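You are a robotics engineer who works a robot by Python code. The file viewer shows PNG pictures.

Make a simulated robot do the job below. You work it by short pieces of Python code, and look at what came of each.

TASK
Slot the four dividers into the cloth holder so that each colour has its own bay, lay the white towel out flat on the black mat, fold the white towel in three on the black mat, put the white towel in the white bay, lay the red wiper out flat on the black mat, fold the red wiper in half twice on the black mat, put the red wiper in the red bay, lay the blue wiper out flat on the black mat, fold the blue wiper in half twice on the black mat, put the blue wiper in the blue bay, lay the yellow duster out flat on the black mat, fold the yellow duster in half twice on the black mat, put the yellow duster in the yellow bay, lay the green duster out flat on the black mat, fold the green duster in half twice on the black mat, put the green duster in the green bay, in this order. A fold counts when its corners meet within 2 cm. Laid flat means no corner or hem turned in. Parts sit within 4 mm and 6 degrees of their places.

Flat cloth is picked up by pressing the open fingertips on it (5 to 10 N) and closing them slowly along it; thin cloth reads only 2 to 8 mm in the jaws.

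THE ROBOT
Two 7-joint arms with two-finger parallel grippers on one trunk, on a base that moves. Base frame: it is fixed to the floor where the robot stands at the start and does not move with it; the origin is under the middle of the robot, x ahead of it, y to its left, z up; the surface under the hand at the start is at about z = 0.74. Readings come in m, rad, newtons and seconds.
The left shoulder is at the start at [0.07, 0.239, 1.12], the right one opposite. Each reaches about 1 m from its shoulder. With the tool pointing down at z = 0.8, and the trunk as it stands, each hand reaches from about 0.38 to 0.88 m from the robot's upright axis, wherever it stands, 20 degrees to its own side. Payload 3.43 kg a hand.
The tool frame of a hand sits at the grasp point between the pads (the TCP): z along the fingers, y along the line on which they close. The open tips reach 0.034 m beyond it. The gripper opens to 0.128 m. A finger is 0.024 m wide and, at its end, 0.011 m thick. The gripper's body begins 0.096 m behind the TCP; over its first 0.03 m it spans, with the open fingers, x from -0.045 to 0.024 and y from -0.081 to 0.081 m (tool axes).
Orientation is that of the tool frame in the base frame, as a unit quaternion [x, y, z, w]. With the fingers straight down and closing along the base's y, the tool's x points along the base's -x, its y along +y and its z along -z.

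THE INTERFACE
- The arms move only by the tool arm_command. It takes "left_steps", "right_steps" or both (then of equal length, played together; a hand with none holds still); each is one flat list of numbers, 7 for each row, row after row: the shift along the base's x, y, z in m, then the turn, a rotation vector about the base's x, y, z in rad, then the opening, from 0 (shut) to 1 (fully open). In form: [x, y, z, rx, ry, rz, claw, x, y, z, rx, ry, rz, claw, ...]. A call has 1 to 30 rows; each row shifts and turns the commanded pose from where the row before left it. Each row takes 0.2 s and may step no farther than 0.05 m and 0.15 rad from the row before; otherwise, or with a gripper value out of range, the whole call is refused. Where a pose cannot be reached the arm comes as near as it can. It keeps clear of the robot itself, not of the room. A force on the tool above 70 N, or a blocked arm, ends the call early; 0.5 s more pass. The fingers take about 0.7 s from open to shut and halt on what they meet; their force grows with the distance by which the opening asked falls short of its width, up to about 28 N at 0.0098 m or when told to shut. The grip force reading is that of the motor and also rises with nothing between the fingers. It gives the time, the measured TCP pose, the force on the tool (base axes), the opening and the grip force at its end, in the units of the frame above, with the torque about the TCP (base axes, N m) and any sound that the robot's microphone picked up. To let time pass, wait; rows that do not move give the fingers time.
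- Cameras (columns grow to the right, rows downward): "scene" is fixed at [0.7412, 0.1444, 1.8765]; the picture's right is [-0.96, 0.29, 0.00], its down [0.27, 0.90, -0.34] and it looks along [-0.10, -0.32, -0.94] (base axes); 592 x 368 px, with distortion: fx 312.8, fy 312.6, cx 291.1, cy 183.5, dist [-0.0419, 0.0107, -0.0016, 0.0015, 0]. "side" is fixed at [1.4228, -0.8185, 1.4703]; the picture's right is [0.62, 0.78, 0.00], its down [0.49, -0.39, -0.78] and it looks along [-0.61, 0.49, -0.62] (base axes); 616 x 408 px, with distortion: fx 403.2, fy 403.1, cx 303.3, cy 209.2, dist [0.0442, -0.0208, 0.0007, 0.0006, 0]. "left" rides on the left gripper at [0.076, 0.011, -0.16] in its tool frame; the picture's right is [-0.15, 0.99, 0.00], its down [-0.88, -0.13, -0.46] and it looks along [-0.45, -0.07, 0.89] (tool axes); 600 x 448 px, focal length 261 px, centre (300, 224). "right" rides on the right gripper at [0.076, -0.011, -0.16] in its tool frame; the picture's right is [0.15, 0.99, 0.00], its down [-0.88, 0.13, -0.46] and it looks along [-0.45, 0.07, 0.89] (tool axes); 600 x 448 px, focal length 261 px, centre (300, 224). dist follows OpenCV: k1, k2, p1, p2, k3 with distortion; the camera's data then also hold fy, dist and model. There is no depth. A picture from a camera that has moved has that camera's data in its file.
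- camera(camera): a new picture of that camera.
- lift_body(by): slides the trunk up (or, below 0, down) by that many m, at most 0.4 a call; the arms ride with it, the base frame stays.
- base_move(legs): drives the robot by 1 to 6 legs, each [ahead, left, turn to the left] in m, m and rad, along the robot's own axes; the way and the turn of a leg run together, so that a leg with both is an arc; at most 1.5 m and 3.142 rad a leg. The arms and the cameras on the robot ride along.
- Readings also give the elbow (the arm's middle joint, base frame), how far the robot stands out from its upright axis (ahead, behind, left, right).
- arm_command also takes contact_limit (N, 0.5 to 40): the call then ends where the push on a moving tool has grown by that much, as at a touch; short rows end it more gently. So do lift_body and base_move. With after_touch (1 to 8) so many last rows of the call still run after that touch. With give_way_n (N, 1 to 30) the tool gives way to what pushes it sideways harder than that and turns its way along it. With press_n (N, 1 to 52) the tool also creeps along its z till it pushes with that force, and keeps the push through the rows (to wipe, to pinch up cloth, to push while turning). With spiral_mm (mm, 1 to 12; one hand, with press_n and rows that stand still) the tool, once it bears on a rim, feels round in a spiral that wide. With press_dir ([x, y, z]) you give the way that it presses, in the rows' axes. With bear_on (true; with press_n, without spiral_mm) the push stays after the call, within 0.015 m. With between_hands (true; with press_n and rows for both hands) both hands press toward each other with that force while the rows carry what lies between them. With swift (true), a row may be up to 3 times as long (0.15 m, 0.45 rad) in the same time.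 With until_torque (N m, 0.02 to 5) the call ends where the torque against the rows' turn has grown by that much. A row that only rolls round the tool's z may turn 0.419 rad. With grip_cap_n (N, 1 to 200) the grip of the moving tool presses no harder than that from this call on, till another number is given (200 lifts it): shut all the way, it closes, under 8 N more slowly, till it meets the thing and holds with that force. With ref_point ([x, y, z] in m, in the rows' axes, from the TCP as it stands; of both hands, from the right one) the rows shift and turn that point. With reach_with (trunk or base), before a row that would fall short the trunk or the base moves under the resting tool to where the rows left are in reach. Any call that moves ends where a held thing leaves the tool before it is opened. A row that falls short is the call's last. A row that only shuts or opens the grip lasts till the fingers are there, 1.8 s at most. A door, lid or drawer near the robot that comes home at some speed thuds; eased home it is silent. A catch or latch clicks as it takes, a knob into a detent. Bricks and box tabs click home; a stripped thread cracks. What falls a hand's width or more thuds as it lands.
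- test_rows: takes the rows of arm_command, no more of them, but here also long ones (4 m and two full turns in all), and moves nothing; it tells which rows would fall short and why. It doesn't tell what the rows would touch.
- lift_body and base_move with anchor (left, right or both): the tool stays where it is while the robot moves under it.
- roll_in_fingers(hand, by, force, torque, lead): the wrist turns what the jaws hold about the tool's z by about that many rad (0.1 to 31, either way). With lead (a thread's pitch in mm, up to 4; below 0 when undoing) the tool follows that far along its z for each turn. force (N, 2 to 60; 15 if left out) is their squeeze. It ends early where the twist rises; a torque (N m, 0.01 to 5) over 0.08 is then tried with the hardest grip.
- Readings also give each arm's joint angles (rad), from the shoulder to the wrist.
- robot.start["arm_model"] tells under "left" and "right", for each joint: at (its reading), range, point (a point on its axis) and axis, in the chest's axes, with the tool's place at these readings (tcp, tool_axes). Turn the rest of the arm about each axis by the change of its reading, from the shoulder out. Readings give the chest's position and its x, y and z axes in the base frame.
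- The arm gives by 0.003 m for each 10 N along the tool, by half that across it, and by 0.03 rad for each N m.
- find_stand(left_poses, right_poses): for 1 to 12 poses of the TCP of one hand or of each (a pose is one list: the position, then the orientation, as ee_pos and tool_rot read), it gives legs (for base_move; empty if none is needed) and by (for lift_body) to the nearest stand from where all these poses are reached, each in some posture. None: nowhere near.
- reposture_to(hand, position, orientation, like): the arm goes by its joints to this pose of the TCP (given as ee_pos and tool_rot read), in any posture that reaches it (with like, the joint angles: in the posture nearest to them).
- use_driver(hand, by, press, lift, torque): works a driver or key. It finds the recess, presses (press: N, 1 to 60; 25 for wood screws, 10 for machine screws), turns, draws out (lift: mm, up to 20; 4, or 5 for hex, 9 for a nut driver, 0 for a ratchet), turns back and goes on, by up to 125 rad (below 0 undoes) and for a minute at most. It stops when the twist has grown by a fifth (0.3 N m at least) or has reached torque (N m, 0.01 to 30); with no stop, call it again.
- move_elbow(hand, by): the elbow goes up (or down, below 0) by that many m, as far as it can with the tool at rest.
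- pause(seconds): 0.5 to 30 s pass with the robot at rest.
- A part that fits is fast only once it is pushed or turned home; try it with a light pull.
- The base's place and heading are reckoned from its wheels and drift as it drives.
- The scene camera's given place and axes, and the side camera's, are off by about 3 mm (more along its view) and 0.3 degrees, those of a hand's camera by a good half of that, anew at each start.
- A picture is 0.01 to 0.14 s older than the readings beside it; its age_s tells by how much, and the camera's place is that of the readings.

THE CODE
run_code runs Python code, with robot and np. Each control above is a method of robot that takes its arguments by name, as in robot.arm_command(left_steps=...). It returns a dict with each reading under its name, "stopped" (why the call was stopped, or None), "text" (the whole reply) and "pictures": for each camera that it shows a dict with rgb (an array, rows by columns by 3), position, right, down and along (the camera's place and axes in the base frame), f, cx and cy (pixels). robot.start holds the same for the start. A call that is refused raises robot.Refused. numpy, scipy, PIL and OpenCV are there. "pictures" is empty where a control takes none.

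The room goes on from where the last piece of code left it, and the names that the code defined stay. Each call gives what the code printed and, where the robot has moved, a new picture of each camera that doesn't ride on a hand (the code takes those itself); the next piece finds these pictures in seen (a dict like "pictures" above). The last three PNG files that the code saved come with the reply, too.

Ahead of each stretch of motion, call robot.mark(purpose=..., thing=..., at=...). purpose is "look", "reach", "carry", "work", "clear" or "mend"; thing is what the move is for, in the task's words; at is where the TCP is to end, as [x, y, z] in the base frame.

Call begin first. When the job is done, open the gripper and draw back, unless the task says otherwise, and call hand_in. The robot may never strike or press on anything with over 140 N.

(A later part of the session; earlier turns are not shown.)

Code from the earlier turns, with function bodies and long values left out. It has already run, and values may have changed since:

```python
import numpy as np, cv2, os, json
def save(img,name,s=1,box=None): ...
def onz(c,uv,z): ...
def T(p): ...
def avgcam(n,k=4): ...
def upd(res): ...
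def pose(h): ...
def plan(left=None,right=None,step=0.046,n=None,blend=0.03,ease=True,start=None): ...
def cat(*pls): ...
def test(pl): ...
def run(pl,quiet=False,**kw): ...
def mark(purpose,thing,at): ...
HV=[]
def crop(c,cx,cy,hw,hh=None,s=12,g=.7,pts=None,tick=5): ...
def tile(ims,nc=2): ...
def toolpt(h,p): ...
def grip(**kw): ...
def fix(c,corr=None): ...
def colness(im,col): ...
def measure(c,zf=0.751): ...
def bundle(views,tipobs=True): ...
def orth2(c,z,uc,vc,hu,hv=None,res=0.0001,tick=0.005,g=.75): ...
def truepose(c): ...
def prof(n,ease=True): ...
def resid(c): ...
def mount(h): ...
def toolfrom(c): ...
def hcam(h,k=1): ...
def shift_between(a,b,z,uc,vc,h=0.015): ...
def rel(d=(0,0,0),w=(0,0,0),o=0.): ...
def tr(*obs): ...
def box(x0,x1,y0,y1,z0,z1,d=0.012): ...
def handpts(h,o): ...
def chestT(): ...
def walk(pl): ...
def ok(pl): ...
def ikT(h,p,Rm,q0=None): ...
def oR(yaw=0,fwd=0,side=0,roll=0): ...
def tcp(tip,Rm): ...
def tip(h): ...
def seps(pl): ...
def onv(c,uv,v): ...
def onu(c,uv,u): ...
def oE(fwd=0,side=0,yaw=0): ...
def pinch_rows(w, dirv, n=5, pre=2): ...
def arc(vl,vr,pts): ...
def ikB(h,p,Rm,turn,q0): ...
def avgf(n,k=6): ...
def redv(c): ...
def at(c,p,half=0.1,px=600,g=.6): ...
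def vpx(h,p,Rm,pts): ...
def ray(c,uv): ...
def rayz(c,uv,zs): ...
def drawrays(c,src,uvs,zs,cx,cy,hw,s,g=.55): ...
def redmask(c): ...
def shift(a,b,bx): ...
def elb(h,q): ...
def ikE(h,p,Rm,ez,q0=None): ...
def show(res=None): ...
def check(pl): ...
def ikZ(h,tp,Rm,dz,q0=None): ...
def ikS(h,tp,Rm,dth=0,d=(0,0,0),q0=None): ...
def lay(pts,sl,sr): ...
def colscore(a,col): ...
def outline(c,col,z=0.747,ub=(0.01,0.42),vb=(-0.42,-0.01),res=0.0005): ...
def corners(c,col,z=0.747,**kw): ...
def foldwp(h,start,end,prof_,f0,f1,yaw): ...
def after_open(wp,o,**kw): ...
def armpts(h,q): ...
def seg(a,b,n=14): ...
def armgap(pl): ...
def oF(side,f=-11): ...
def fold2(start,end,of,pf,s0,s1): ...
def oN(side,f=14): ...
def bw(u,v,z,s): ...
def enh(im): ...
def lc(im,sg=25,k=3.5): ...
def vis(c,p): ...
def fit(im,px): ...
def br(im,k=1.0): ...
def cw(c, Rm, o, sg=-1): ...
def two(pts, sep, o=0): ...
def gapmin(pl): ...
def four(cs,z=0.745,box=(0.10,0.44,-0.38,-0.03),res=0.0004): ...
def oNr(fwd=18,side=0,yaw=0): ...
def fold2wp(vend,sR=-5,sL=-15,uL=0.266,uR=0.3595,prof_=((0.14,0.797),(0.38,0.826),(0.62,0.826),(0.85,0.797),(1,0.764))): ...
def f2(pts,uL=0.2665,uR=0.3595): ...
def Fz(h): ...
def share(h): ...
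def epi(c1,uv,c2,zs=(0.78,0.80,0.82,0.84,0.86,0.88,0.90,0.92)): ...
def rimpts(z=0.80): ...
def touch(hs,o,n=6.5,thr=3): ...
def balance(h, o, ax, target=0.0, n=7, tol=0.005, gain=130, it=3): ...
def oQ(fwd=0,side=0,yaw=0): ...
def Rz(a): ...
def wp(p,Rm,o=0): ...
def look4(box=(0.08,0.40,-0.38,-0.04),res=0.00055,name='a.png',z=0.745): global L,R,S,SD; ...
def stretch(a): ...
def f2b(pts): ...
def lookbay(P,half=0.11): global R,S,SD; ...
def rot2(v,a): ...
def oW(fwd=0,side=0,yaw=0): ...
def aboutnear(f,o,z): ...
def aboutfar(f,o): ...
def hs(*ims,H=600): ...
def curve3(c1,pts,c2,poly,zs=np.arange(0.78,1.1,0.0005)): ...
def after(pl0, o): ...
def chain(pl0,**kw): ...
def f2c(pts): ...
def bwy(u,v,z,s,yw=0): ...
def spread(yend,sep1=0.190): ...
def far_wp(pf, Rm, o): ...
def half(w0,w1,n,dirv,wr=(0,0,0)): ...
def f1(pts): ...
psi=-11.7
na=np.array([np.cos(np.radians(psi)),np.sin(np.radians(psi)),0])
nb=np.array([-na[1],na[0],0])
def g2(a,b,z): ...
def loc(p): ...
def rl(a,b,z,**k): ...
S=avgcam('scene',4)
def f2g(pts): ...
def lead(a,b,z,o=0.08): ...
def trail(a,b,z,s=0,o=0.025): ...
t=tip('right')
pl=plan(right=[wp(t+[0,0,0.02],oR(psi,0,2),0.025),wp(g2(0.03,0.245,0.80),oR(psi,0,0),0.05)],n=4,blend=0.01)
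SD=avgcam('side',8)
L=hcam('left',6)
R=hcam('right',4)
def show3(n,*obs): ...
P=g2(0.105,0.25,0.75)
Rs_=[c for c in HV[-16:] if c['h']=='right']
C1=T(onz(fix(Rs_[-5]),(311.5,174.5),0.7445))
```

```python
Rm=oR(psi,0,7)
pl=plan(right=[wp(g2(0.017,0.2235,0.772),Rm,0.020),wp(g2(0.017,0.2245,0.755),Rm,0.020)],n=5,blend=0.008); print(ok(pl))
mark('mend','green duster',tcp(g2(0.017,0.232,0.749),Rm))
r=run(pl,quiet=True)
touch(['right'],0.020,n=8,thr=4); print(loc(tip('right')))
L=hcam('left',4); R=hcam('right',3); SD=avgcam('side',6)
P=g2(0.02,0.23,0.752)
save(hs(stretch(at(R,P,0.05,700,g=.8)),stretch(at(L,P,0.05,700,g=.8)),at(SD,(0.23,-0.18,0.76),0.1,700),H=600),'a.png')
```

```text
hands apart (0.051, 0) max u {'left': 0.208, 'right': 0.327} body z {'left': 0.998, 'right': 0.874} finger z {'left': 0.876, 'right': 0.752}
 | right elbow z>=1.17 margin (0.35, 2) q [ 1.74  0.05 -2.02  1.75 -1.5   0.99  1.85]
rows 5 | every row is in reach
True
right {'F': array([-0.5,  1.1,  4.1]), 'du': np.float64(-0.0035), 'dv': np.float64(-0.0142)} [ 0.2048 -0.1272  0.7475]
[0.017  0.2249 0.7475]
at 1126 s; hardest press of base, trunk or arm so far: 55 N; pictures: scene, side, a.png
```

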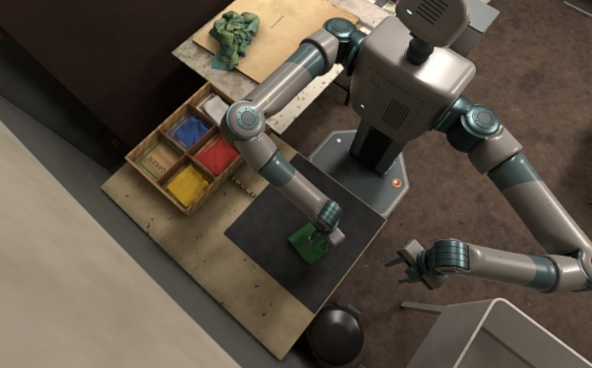

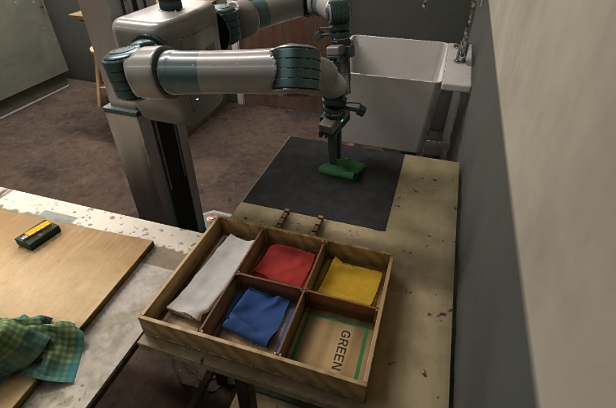

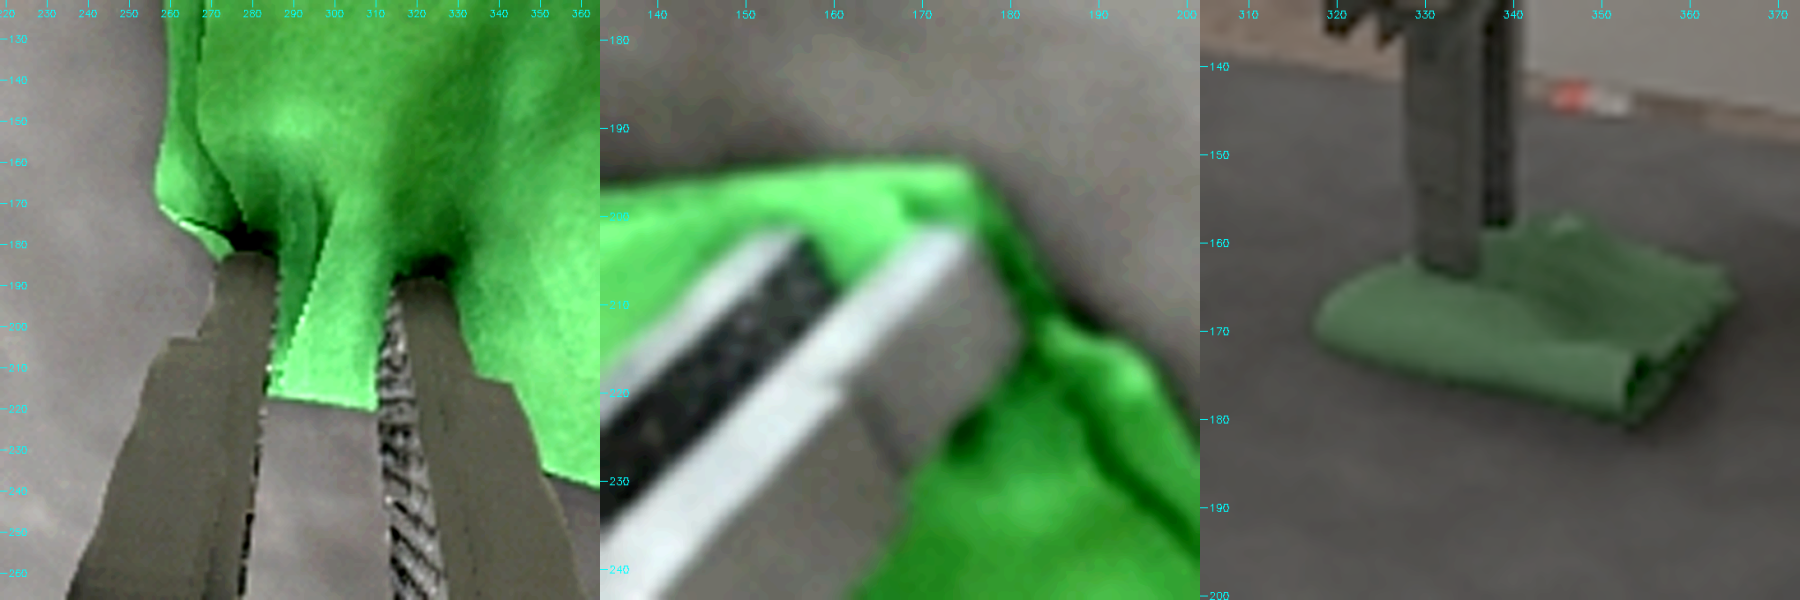

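```python
r=run({'right':[rel(w=-3.5*na,o=0.020),rel(o=0.020),rel(o=0.020)]},quiet=True,press_n=8,press_dir=[0,0,-1]); print(share('right'),loc(tip('right')))
rows=[rel(0.002*nb,w=-0.6*na,o=o) for o in (0.024,0.028,0.032)]+[rel(o=0.032)]
r=run({'right':rows},quiet=True,press_n=8,press_dir=[0,0,-1]); print(share('right'),loc(tip('right')),r['right_opening'])
L=hcam('left',4); R=hcam('right',3); SD=avgcam('side',6)
save(hs(stretch(at(R,P,0.05,700,g=.8)),stretch(at(L,P,0.05,700,g=.8)),at(SD,(0.23,-0.18,0.76),0.1,700),H=600),'a.png')
```

```text
{'F': array([-1.4,  1.4,  7.5]), 'du': np.float64(0.0033), 'dv': np.float64(0.0042)} [0.017  0.2238 0.7459]
{'F': array([-3. , -3.4,  7.9]), 'du': np.float64(0.0075), 'dv': np.float64(-0.0009)} [0.0176 0.2253 0.7478] 0.032
at 1128 s; hardest press of base, trunk or arm so far: 55 N; pictures: scene, side, a.png
```

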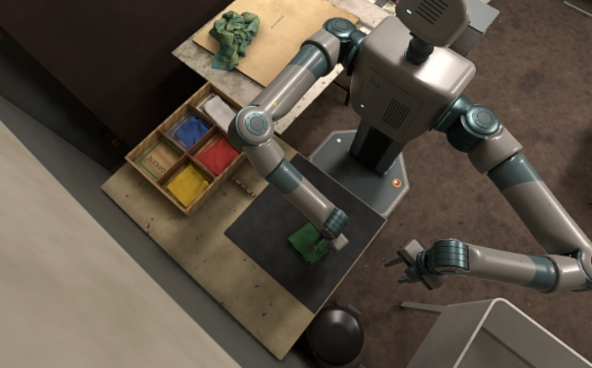

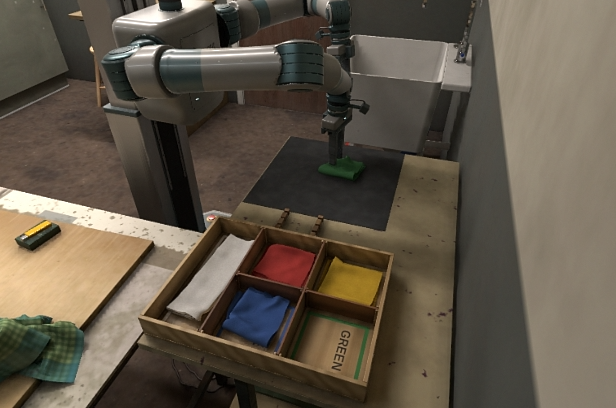

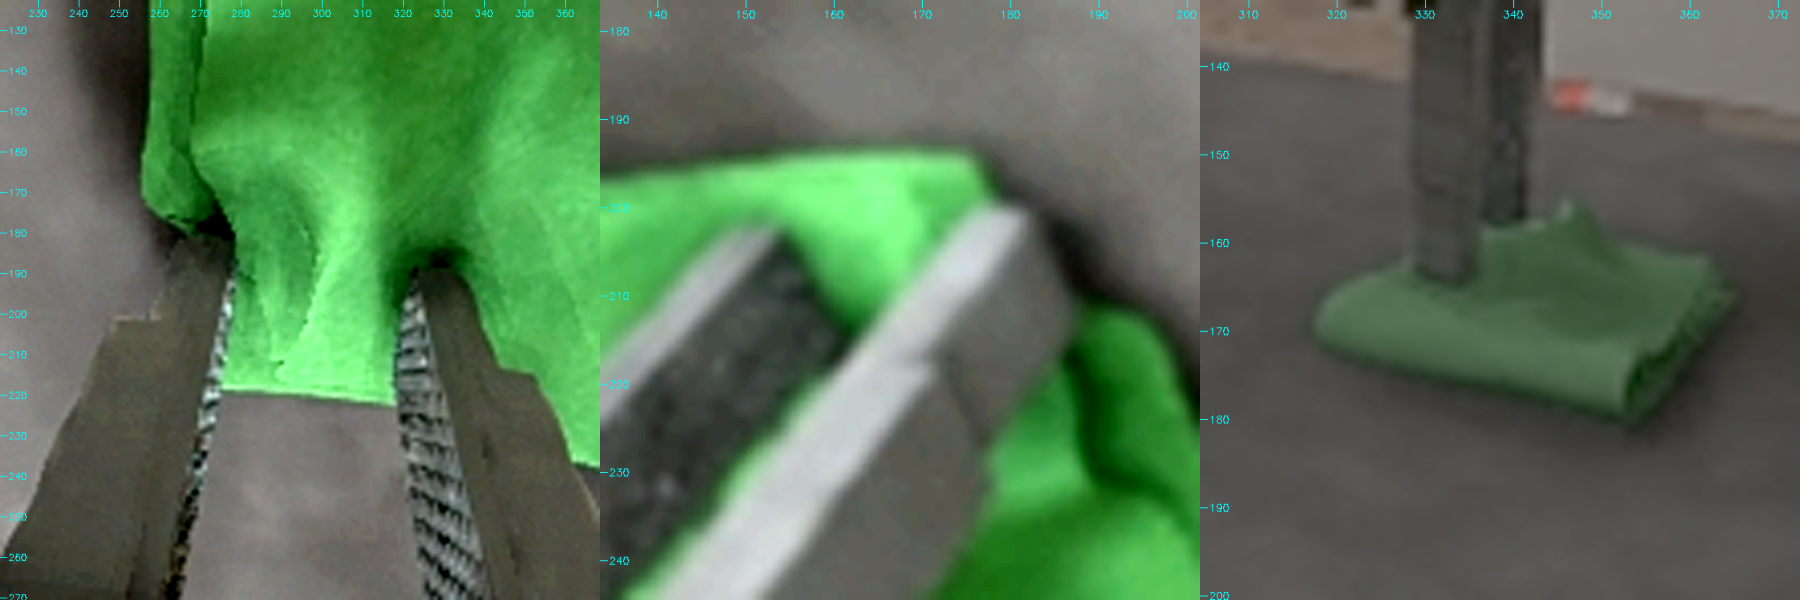

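```python
t=tip('right')
pl=plan(right=[wp(t+[0,0,0.022],oR(psi,0,2),0.032),wp(g2(0.05,0.232,0.79),oR(psi+60,0,0),0.055)],blend=0.012); print(ok(pl),len(pl['right']),gapmin(cat(pl,{'left':[rel(o=0.05)]})))
mark('mend','green duster',tcp(g2(0.05,0.232,0.79),oR(psi+60)))
r=run(pl,quiet=True)
look4(box=(0.13,0.33,-0.28,-0.08),res=0.00033,name='b.png',z=0.748); SD=avgcam('side',8); L=hcam('left',6); R=hcam('right',4)
P=g2(0.03,0.235,0.752)
save(hs(stretch(at(R,P,0.045,700,g=.8)),stretch(at(L,P,0.045,700,g=.8)),at(SD,(0.23,-0.18,0.76),0.1,700),H=600),'a.png')
```

```text
hands apart (0.081, 9) max u {'left': 0.207, 'right': 0.322} body z {'left': 0.998, 'right': 0.876} finger z {'left': 0.877, 'right': 0.747}
 | right elbow z>=1.17 margin (0.39, 2) q [ 1.73  0.   -1.92  1.56 -1.4   1.23  0.65]
rows 10 | every row is in reach
True 10 0.08056616143548165
at 1131 s; hardest press of base, trunk or arm so far: 55 N; pictures: scene, side, b.png, a.png
```

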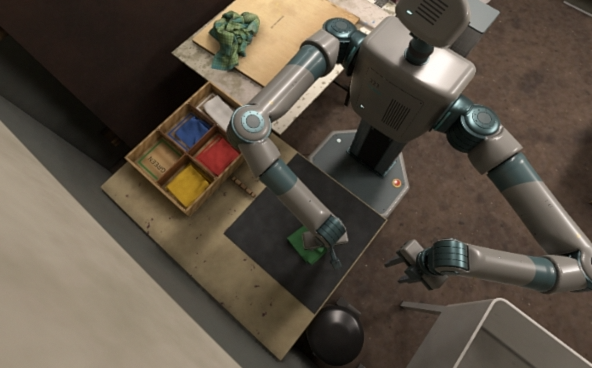

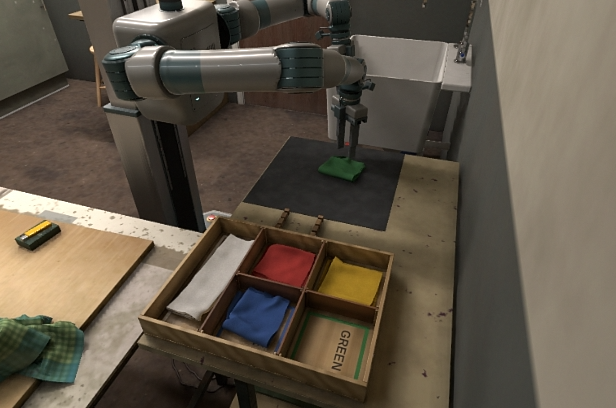

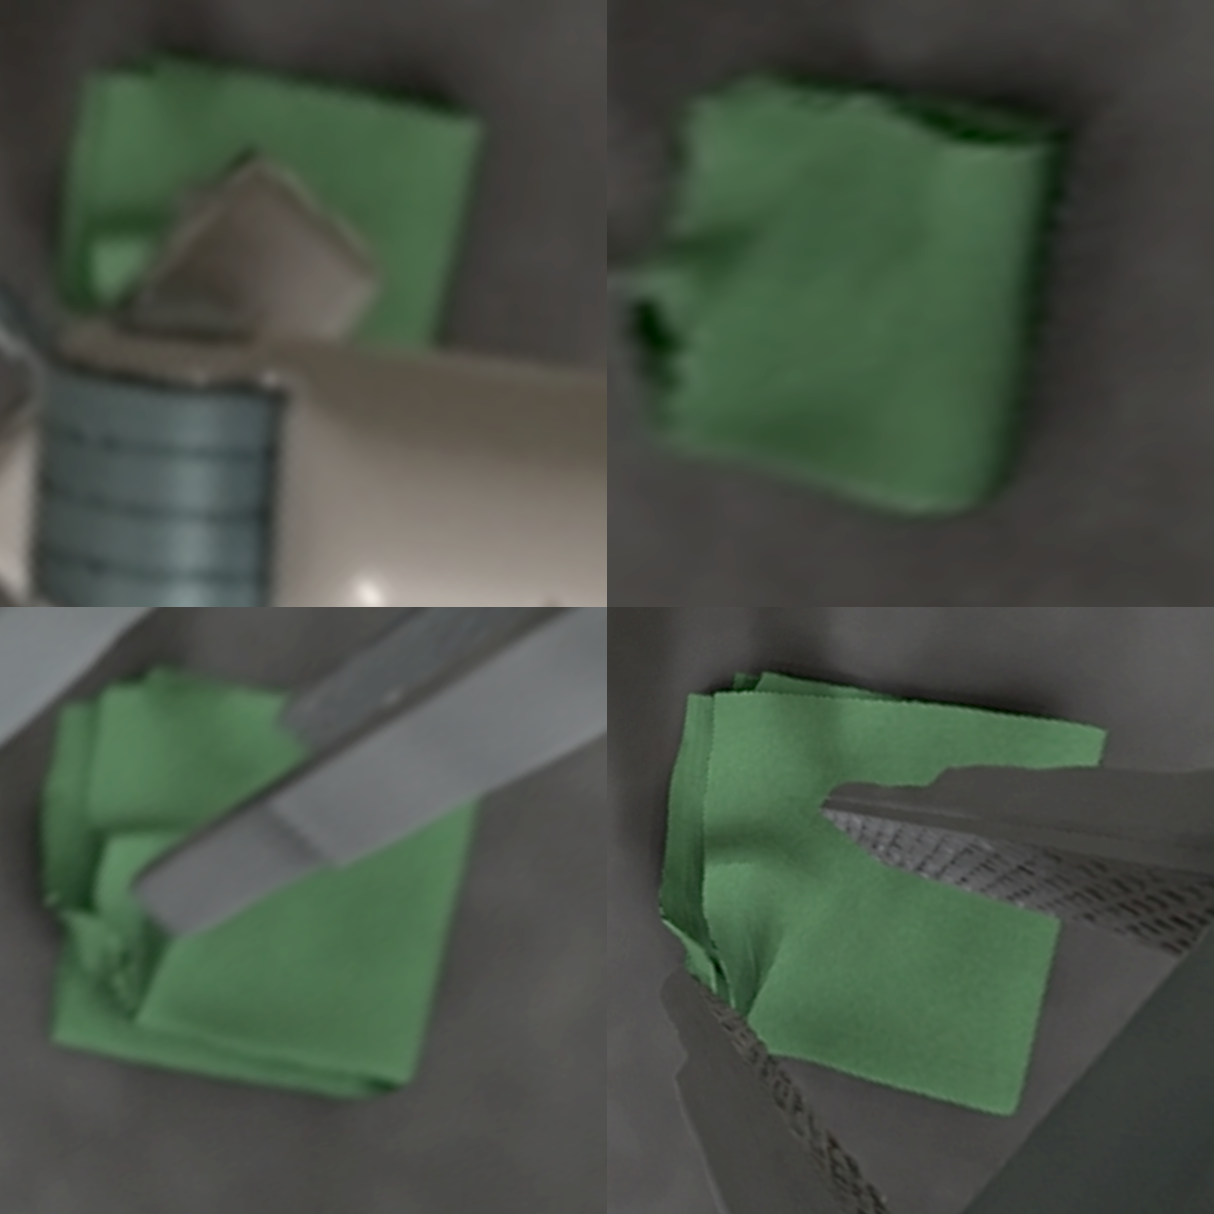

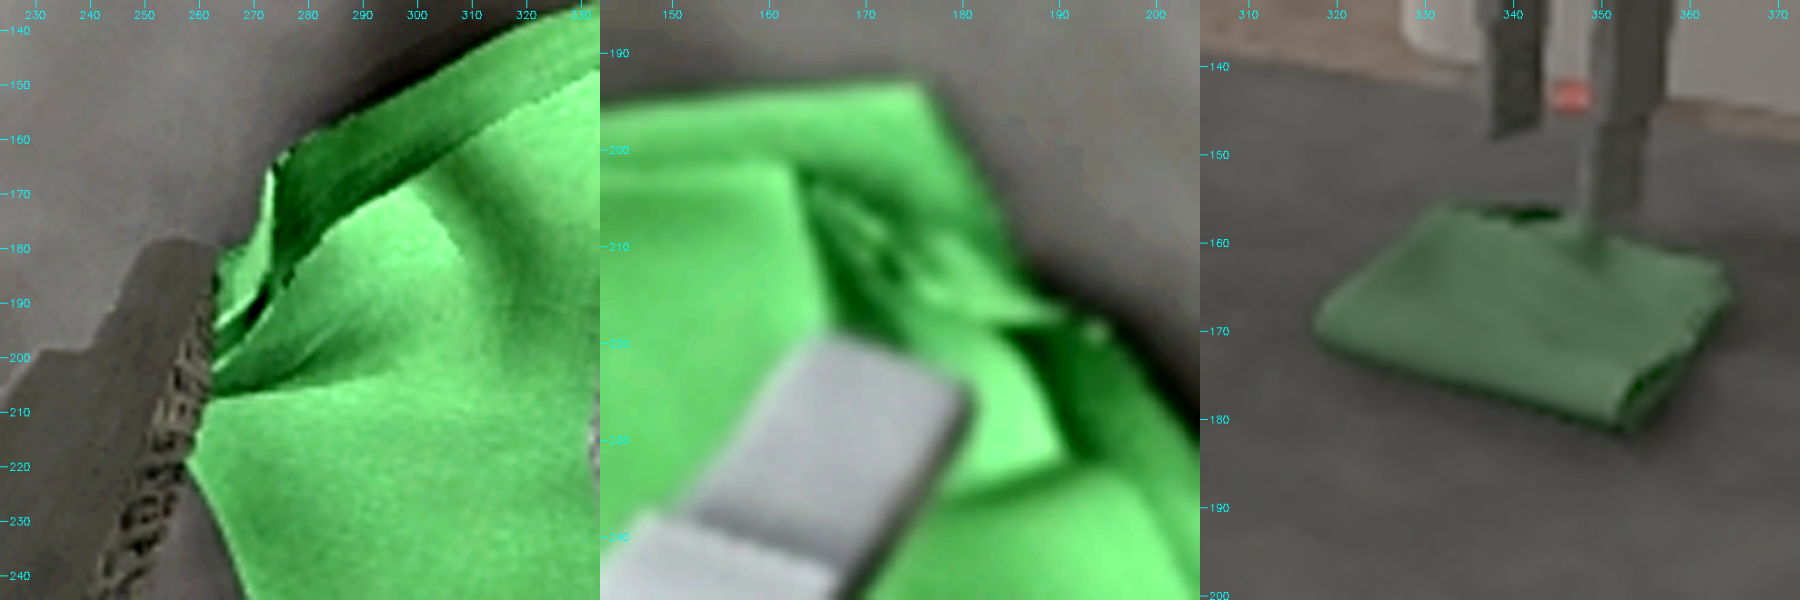

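```python
Rm=oR(psi,0,0)
pl=plan(right=[wp(g2(0.012,0.2325,0.772),Rm,0.022)],n=8); print(ok(pl))
mark('mend','green duster',tcp(g2(0.012,0.2325,0.75),Rm))
r=run(pl,quiet=True); print(loc(tip('right')))
R2=R; L=hcam('left',8); R=hcam('right',5)
P=g2(0.015,0.235,0.755)
save(hs(stretch(at(R,P,0.028,700,g=.8)),stretch(at(L,P,0.03,700,g=.8)),H=700),'a.png')
```

```text
hands apart (0.071, 8) max u {'left': 0.207, 'right': 0.32} body z {'left': 0.998, 'right': 0.902} finger z {'left': 0.877, 'right': 0.772}
 | right elbow z>=1.16 margin (0.36, 2) q [ 1.76 -0.04 -1.99  1.65 -1.4   1.14  1.81]
rows 8 | every row is in reach
True
Traceback (most recent call last):
  File "code519", line 4, in <module>
    r=run(pl,quiet=True); print(loc(tip('right')))
  File "code8", line 78, in run
    res=upd(robot.arm_command(**flat(pl,a,a+30),**kw))
            ~~~~~~~~~~~~~~~~~^^^^^^^^^^^^^^^^^^^^^^^^
Refused: row 3 steps farther than a row can; nothing moved
at 1131 s; hardest press of base, trunk or arm so far: 55 N; pictures: scene, side
```

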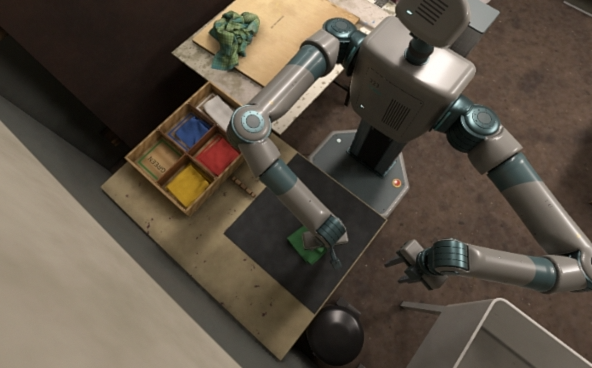

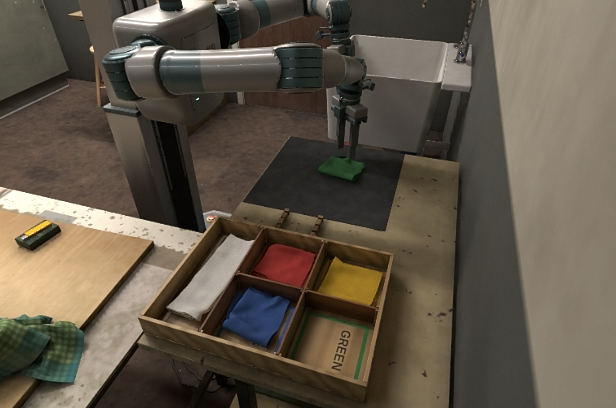

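```python
Rm=oR(psi+10,0,0)
pl=plan(right=[wp(g2(0.012,0.2345,0.772),Rm,0.022)]); print(ok(pl))
r=run(pl,quiet=True); print(loc(tip('right')))
R2=R; L=hcam('left',8); R=hcam('right',5)
P=g2(0.015,0.235,0.755)
save(hs(stretch(at(R,P,0.028,700,g=.8)),stretch(at(L,P,0.03,700,g=.8)),H=700),'a.png')
```

```text
hands apart (0.075, 8) max u {'left': 0.207, 'right': 0.32} body z {'left': 0.998, 'right': 0.902} finger z {'left': 0.877, 'right': 0.772}
 | right elbow z>=1.16 margin (0.36, 2) q [ 1.75 -0.04 -1.97  1.64 -1.41  1.15  1.63]
rows 8 | every row is in reach
True
[0.0137 0.2335 0.7717]
at 1133 s; hardest press of base, trunk or arm so far: 55 N; pictures: scene, side, a.png
```

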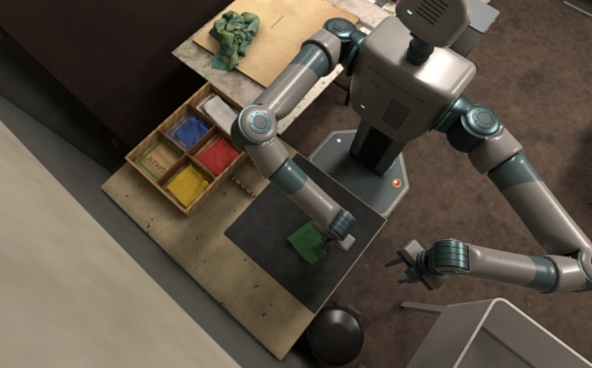

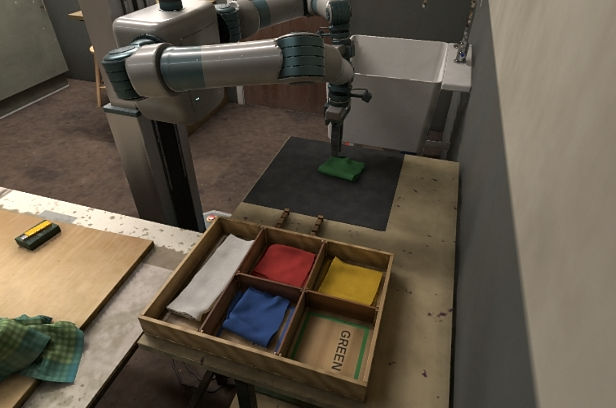

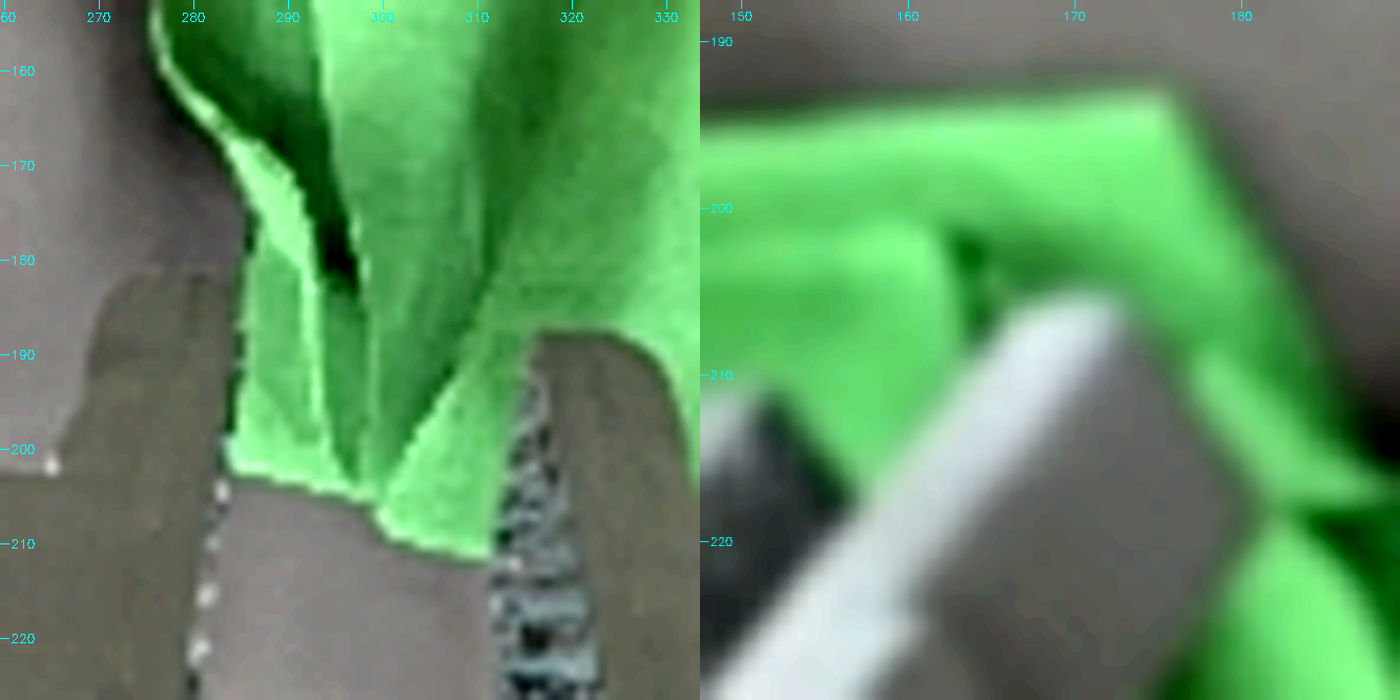

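```python
p,Rm_=pose('right'); tp=tip('right'); Lp=[c for c in HV[-6:] if c['h']=='left'][-2]
def show4(n,*obs):
    q,e=tr(*obs); print(n,loc(q),'tool',(Rm_.T@(q-tp)).round(4),e); return q
show4('ridge end',(R,(299.5,207)),(L,(161.5,201.3)))
show4('corner',(R,(298.5,204)),(L,(165,204)))
show4('bottom corner',(R,(283.5,202)),(L,(175.7,193)))
print(curve3(R,[(299,200),(299,192),(298,184),(296,172),(294,160)],R2,[(263,201),(268,196),(272,190),(277,183),(283,177),(290,172),(298,168),(310,161)],zs=np.arange(0.745,0.775,0.0003)))
print(curve3(R,[(294,198),(293,188),(292,178),(285,169),(277,159)],R2,[(263,195),(268,191),(272,186),(273,176),(273,165),(280,159)],zs=np.arange(0.745,0.775,0.0003)))
print(curve3(R,[(302,201),(305,195),(308,189),(311,183)],R2,[(262,207.5),(275,206),(285,204.5),(295,203)],zs=np.arange(0.745,0.775,0.0003)))
```

```text
ridge end [0.0008 0.2291 0.7544] tool [-0.0135  0.002   0.0173] [0.61, 0.43]
corner [0.0044 0.232  0.7558] tool [-0.0094 -0.0002  0.0159] [1.95, 1.34]
bottom corner [-0.0037  0.2442  0.7406] tool [-0.0153 -0.0137  0.031 ] [2.5, 1.77]
[[ 0.1983 -0.1186  0.7606  5.4371]
 [ 0.2041 -0.1179  0.7573  0.015 ]
 [ 0.2106 -0.1163  0.7561  0.0365]
 [ 0.2189 -0.1137  0.7504  0.067 ]
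 [ 0.2291 -0.1109  0.7519  0.0289]]
[[ 0.1998 -0.1142  0.7612  7.7644]
 [ 0.2086 -0.1124  0.7618  0.0228]
 [ 0.217  -0.1107  0.7621  0.0273]
 [ 0.224  -0.1045  0.7633  0.012 ]
 [ 0.2283 -0.0971  0.7522  0.0471]]
[[ 0.1998 -0.1209  0.766   1.096 ]
 [ 0.2057 -0.1226  0.7669  0.0313]
 [ 0.2124 -0.124   0.7708  0.0531]
 [ 0.2184 -0.1254  0.7738  0.0287]]
at 1133 s; hardest press of base, trunk or arm so far: 55 N; pictures: none, as the robot has not moved
```

```python
Rm=oR(psi+10,0,-9); xh=Rm_[:,0]*[1,1,0]; yh=Rm_[:,1]*[1,1,0]; xh/=np.linalg.norm(xh); yh/=np.linalg.norm(yh)
PB0=tp*[1,1,0]+0.0012*yh-0.003*xh; o_=0.022
def bw(dy,z): return wp(PB0+dy*yh+[0,0,z]+Rm[:,1]*o_/2,Rm,o_)
pl=plan(right=[bw(0,0.765)],n=2); pl=chain(pl,right=[bw(0,0.758),bw(-0.001,0.754),bw(-0.0025,0.7495)],n=4,blend=0.002); print(ok(pl))
r=run(pl,quiet=True); print(loc(tip('right')),share('right'))
L=hcam('left',8); R=hcam('right',5)
save(hs(stretch(at(R,P,0.032,700,g=.8)),stretch(at(L,P,0.03,700,g=.8)),H=700),'a.png')
```

```text
hands apart (0.056, 6) max u {'left': 0.207, 'right': 0.304} body z {'left': 0.998, 'right': 0.867} finger z {'left': 0.877, 'right': 0.747}
 | right elbow z>=1.17 margin (0.27, 2) q [ 1.74 -0.13 -2.03  1.55 -1.36  1.25  1.62]
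rows 6 | every row is in reach
True
[0.0115 0.2241 0.7518] {'F': array([-0.6,  0.2,  0.3]), 'du': np.float64(0.1236), 'dv': np.float64(0.0705)}
at 1135 s; hardest press of base, trunk or arm so far: 55 N; pictures: scene, side, a.png
```

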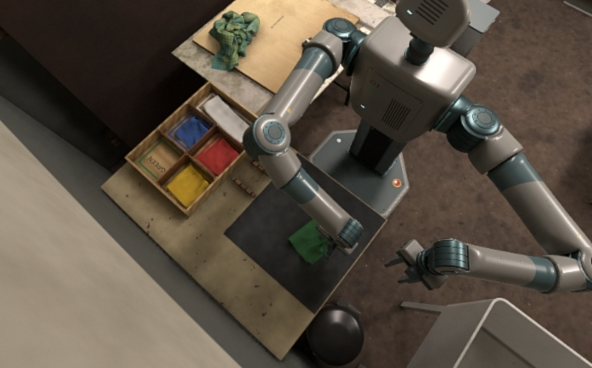

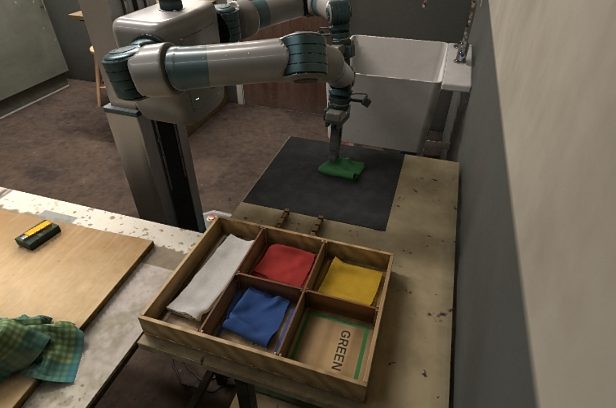

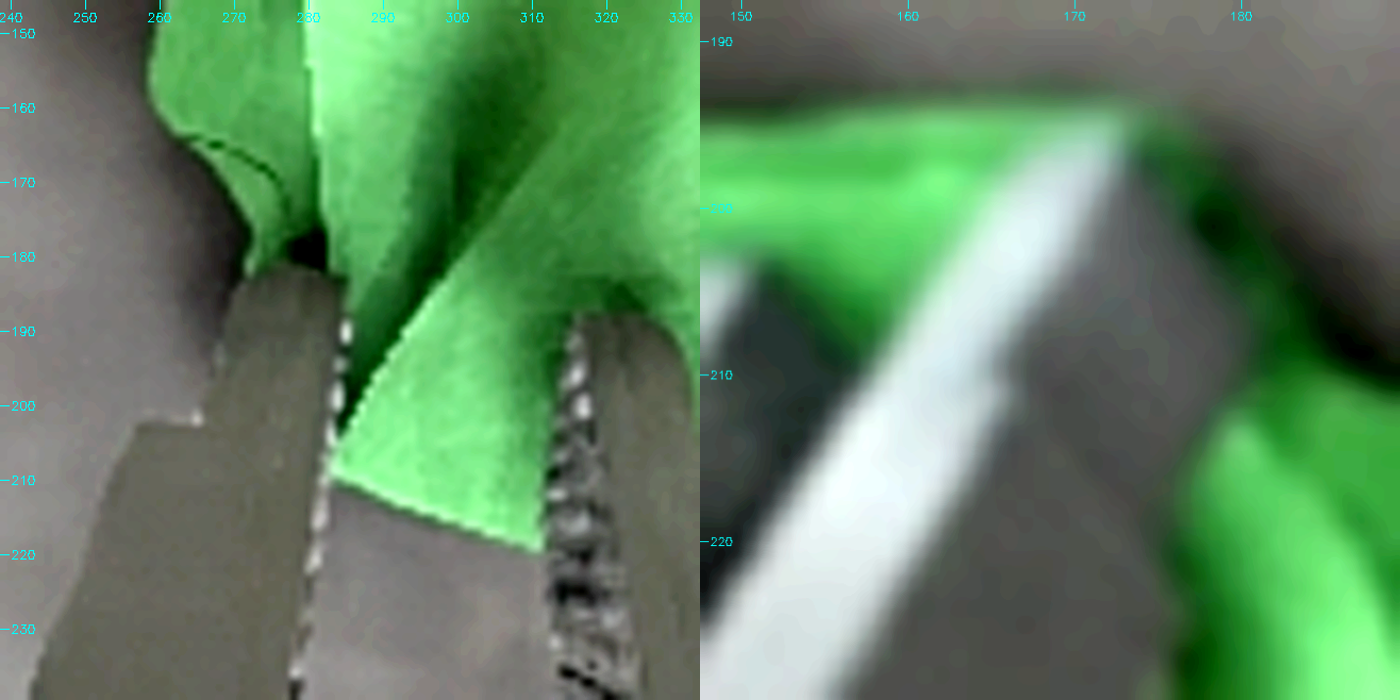

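```python
Rm=oR(psi+10,0,-1)
pl=plan(right=[bw(-0.003,0.7475)],n=2)
r=run(pl,quiet=True)
touch(['right'],0.022,n=9,thr=5); print(loc(tip('right')))
R=hcam('right',4)
save(stretch(at(R,P,0.032,700,g=.8)),'a.png')
```

```text
right {'F': array([-0.9, -1.6,  8.3]), 'du': np.float64(0.0057), 'dv': np.float64(0.0056)} [ 0.1996 -0.1274  0.749 ]
[0.0119 0.2237 0.749 ]
at 1137 s; hardest press of base, trunk or arm so far: 55 N; pictures: scene, side, a.png
```

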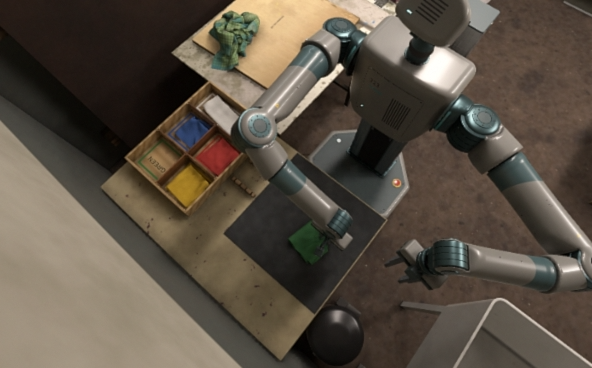

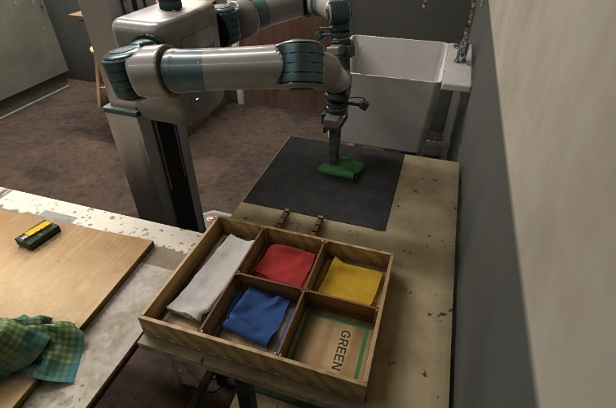

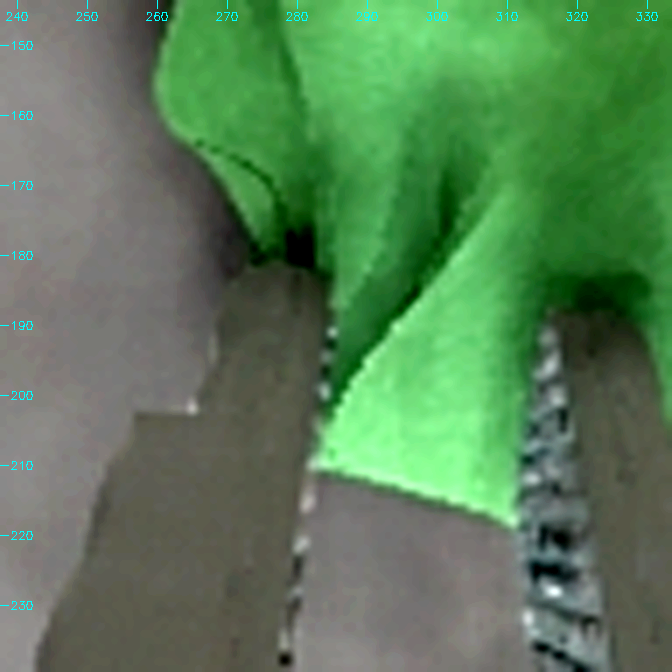

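```python
mark('mend','green duster',pose('right')[0]+0.004*yh)
rows=[rel(0.0008*yh,o=o) for o in (0.026,0.0295,0.033,0.0365,0.040)]+[rel(o=0.040)]
r=run({'right':rows},quiet=True,press_n=9,press_dir=[0,0,-1]); print(share('right'),loc(tip('right')),r['right_opening'])
L=hcam('left',6); R=hcam('right',4); SD=avgcam('side',6)
save(hs(stretch(at(R,P,0.05,700,g=.8)),stretch(at(L,P,0.04,700,g=.8)),at(SD,(0.23,-0.18,0.76),0.1,700),H=600),'a.png')
```

```text
{'F': array([-0.6, -0.4,  9.9]), 'du': np.float64(0.0109), 'dv': np.float64(0.0188)} [0.0127 0.2204 0.7468] 0.0397
at 1138 s; hardest press of base, trunk or arm so far: 55 N; pictures: scene, side, a.png
```

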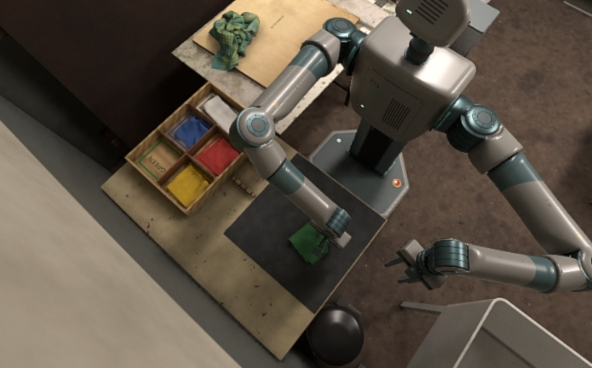

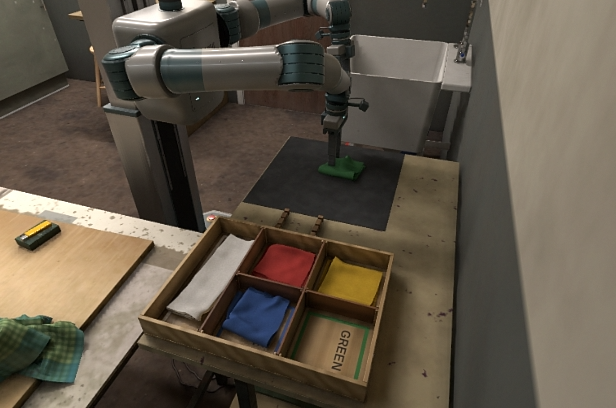

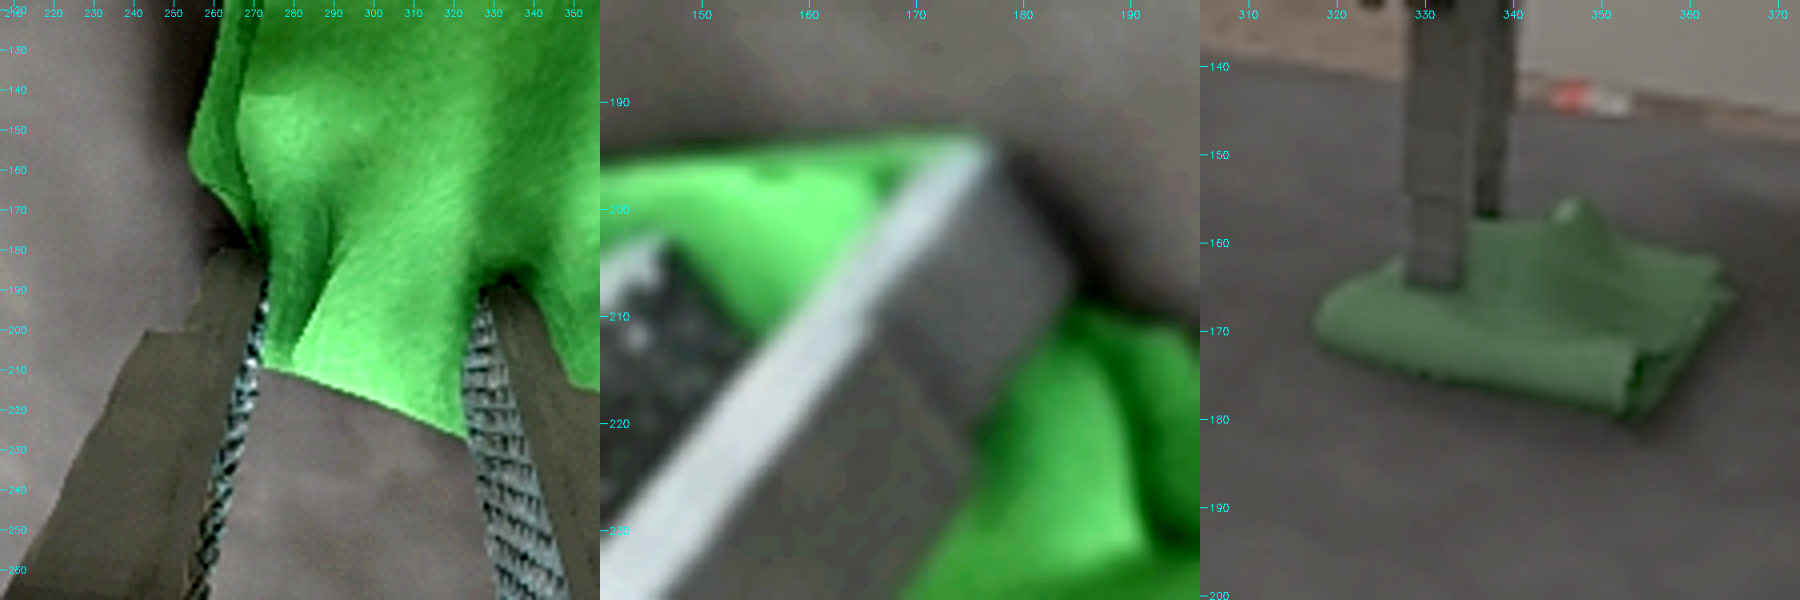

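```python
def tilt_row(wdeg,o):
    p,Rq=pose('right'); d=0.034*Rq[:,2]; w=np.radians(wdeg); return rel(-(np.cross(w,d))*[1,1,0],w=wdeg,o=o)
rows=[tilt_row(2.2*xh+4.0*yh,0.040),rel(o=0.040),rel(o=0.040)]
print(xh,yh)
r=run({'right':rows},quiet=True,press_n=10,press_dir=[0,0,-1]); print(share('right'),loc(tip('right')),pose('right')[1][:,2].round(3))
```

```text
[ 0.9996 -0.0299  0.    ] [-0.0299 -0.9996  0.    ]
{'F': array([0. , 0.9, 7.7]), 'du': np.float64(-0.001), 'dv': np.float64(-0.0028)} [0.0132 0.2201 0.7465] [ 0.068  0.023 -0.997]
at 1139 s; hardest press of base, trunk or arm so far: 55 N; pictures: scene, side
```

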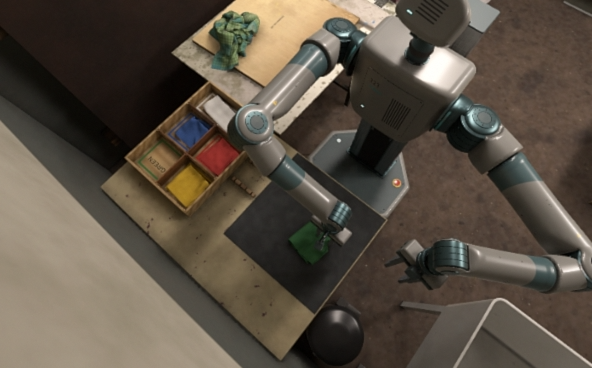

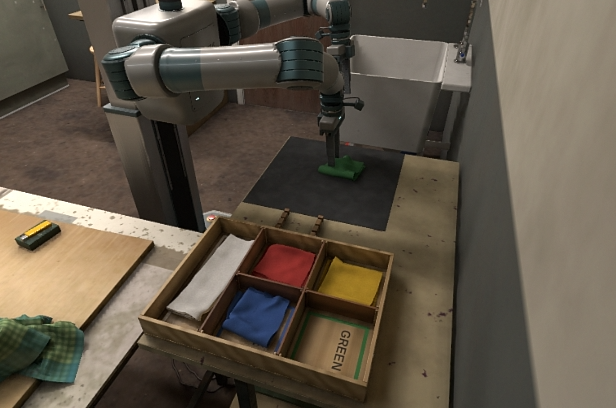

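```python
rows=[rel(0.0003*yh,w=-0.15*xh,o=o) for o in (0.044,0.048,0.052)]+[rel(o=0.052)]
r=run({'right':rows},quiet=True,press_n=10,press_dir=[0,0,-1]); print(share('right'),loc(tip('right')),r['right_opening'])
L=hcam('left',6); R=hcam('right',4); SD=avgcam('side',6)
save(hs(stretch(at(R,P,0.06,700,g=.8)),stretch(at(L,P,0.04,700,g=.8)),at(SD,(0.23,-0.18,0.76),0.1,700),H=600),'a.png')
```

```text
{'F': array([-0.6,  3.9,  9.5]), 'du': np.float64(-0.0036), 'dv': np.float64(-0.0233)} [0.0127 0.2198 0.7462] 0.0513
at 1140 s; hardest press of base, trunk or arm so far: 55 N; pictures: scene, side, a.png
```

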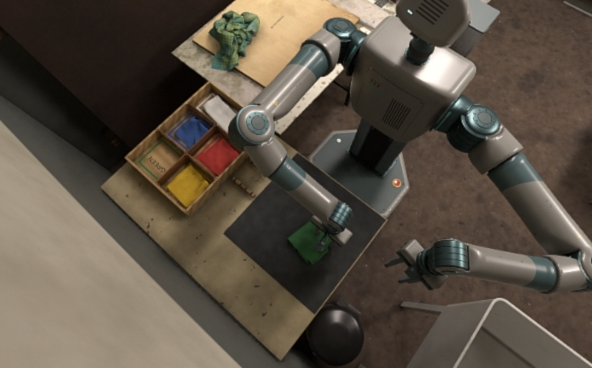

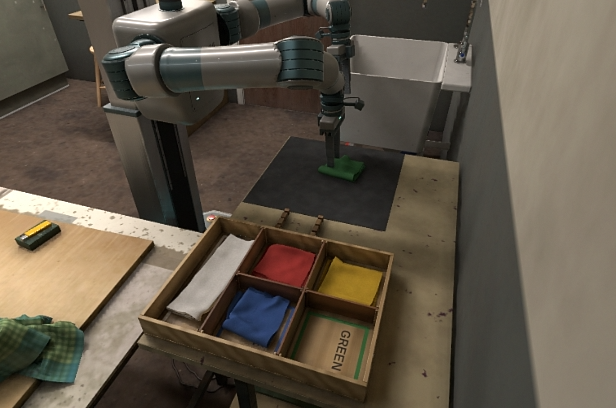

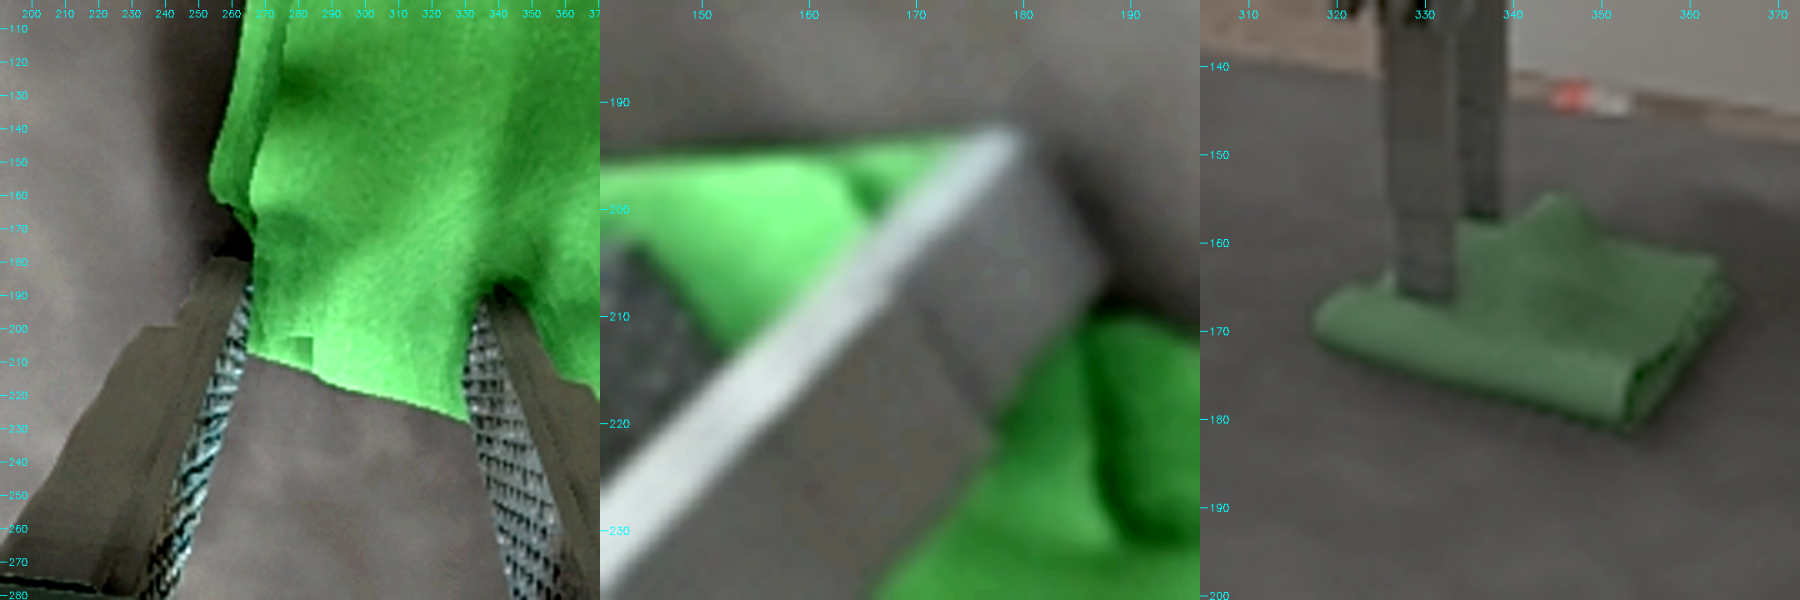

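```python
rows=[tilt_row(-1.5*xh,0.052),rel(o=0.052),rel(-0.0018*yh,o=0.0555),rel(-0.0018*yh-0.001*xh,o=0.059),rel(o=0.059)]
r=run({'right':rows},quiet=True,press_n=10,press_dir=[0,0,-1]); print(share('right'),loc(tip('right')),r['right_opening'])
R3=hcam('right',4)
t=tip('right')
pl=plan(right=[wp(t+[0,0,0.02],oR(psi+10,3,0),0.059),wp(g2(0.06,0.235,0.79),oR(psi+3,0,-3),0.07)],n=5,blend=0.012)
mark('clear','green duster',tcp(g2(0.06,0.235,0.79),oR(psi)))
r=run(pl,quiet=True); upd(robot.pause(seconds=0.5))
look4(box=(0.13,0.33,-0.28,-0.08),res=0.00033,name='b.png',z=0.748); SD=avgcam('side',8); L=hcam('left',6); R=hcam('right',4)
save(hs(stretch(at(R3,P,0.05,700,g=.8)),stretch(at(L,P,0.045,700,g=.8)),at(SD,(0.23,-0.18,0.76),0.1,700),H=600),'a.png')
```

```text
{'F': array([ 2. , -0.8,  8.7]), 'du': np.float64(-0.014), 'dv': np.float64(-0.0375)} [0.0123 0.2217 0.7441] 0.0593
at 1143 s; hardest press of base, trunk or arm so far: 55 N; pictures: scene, side, b.png, a.png
```

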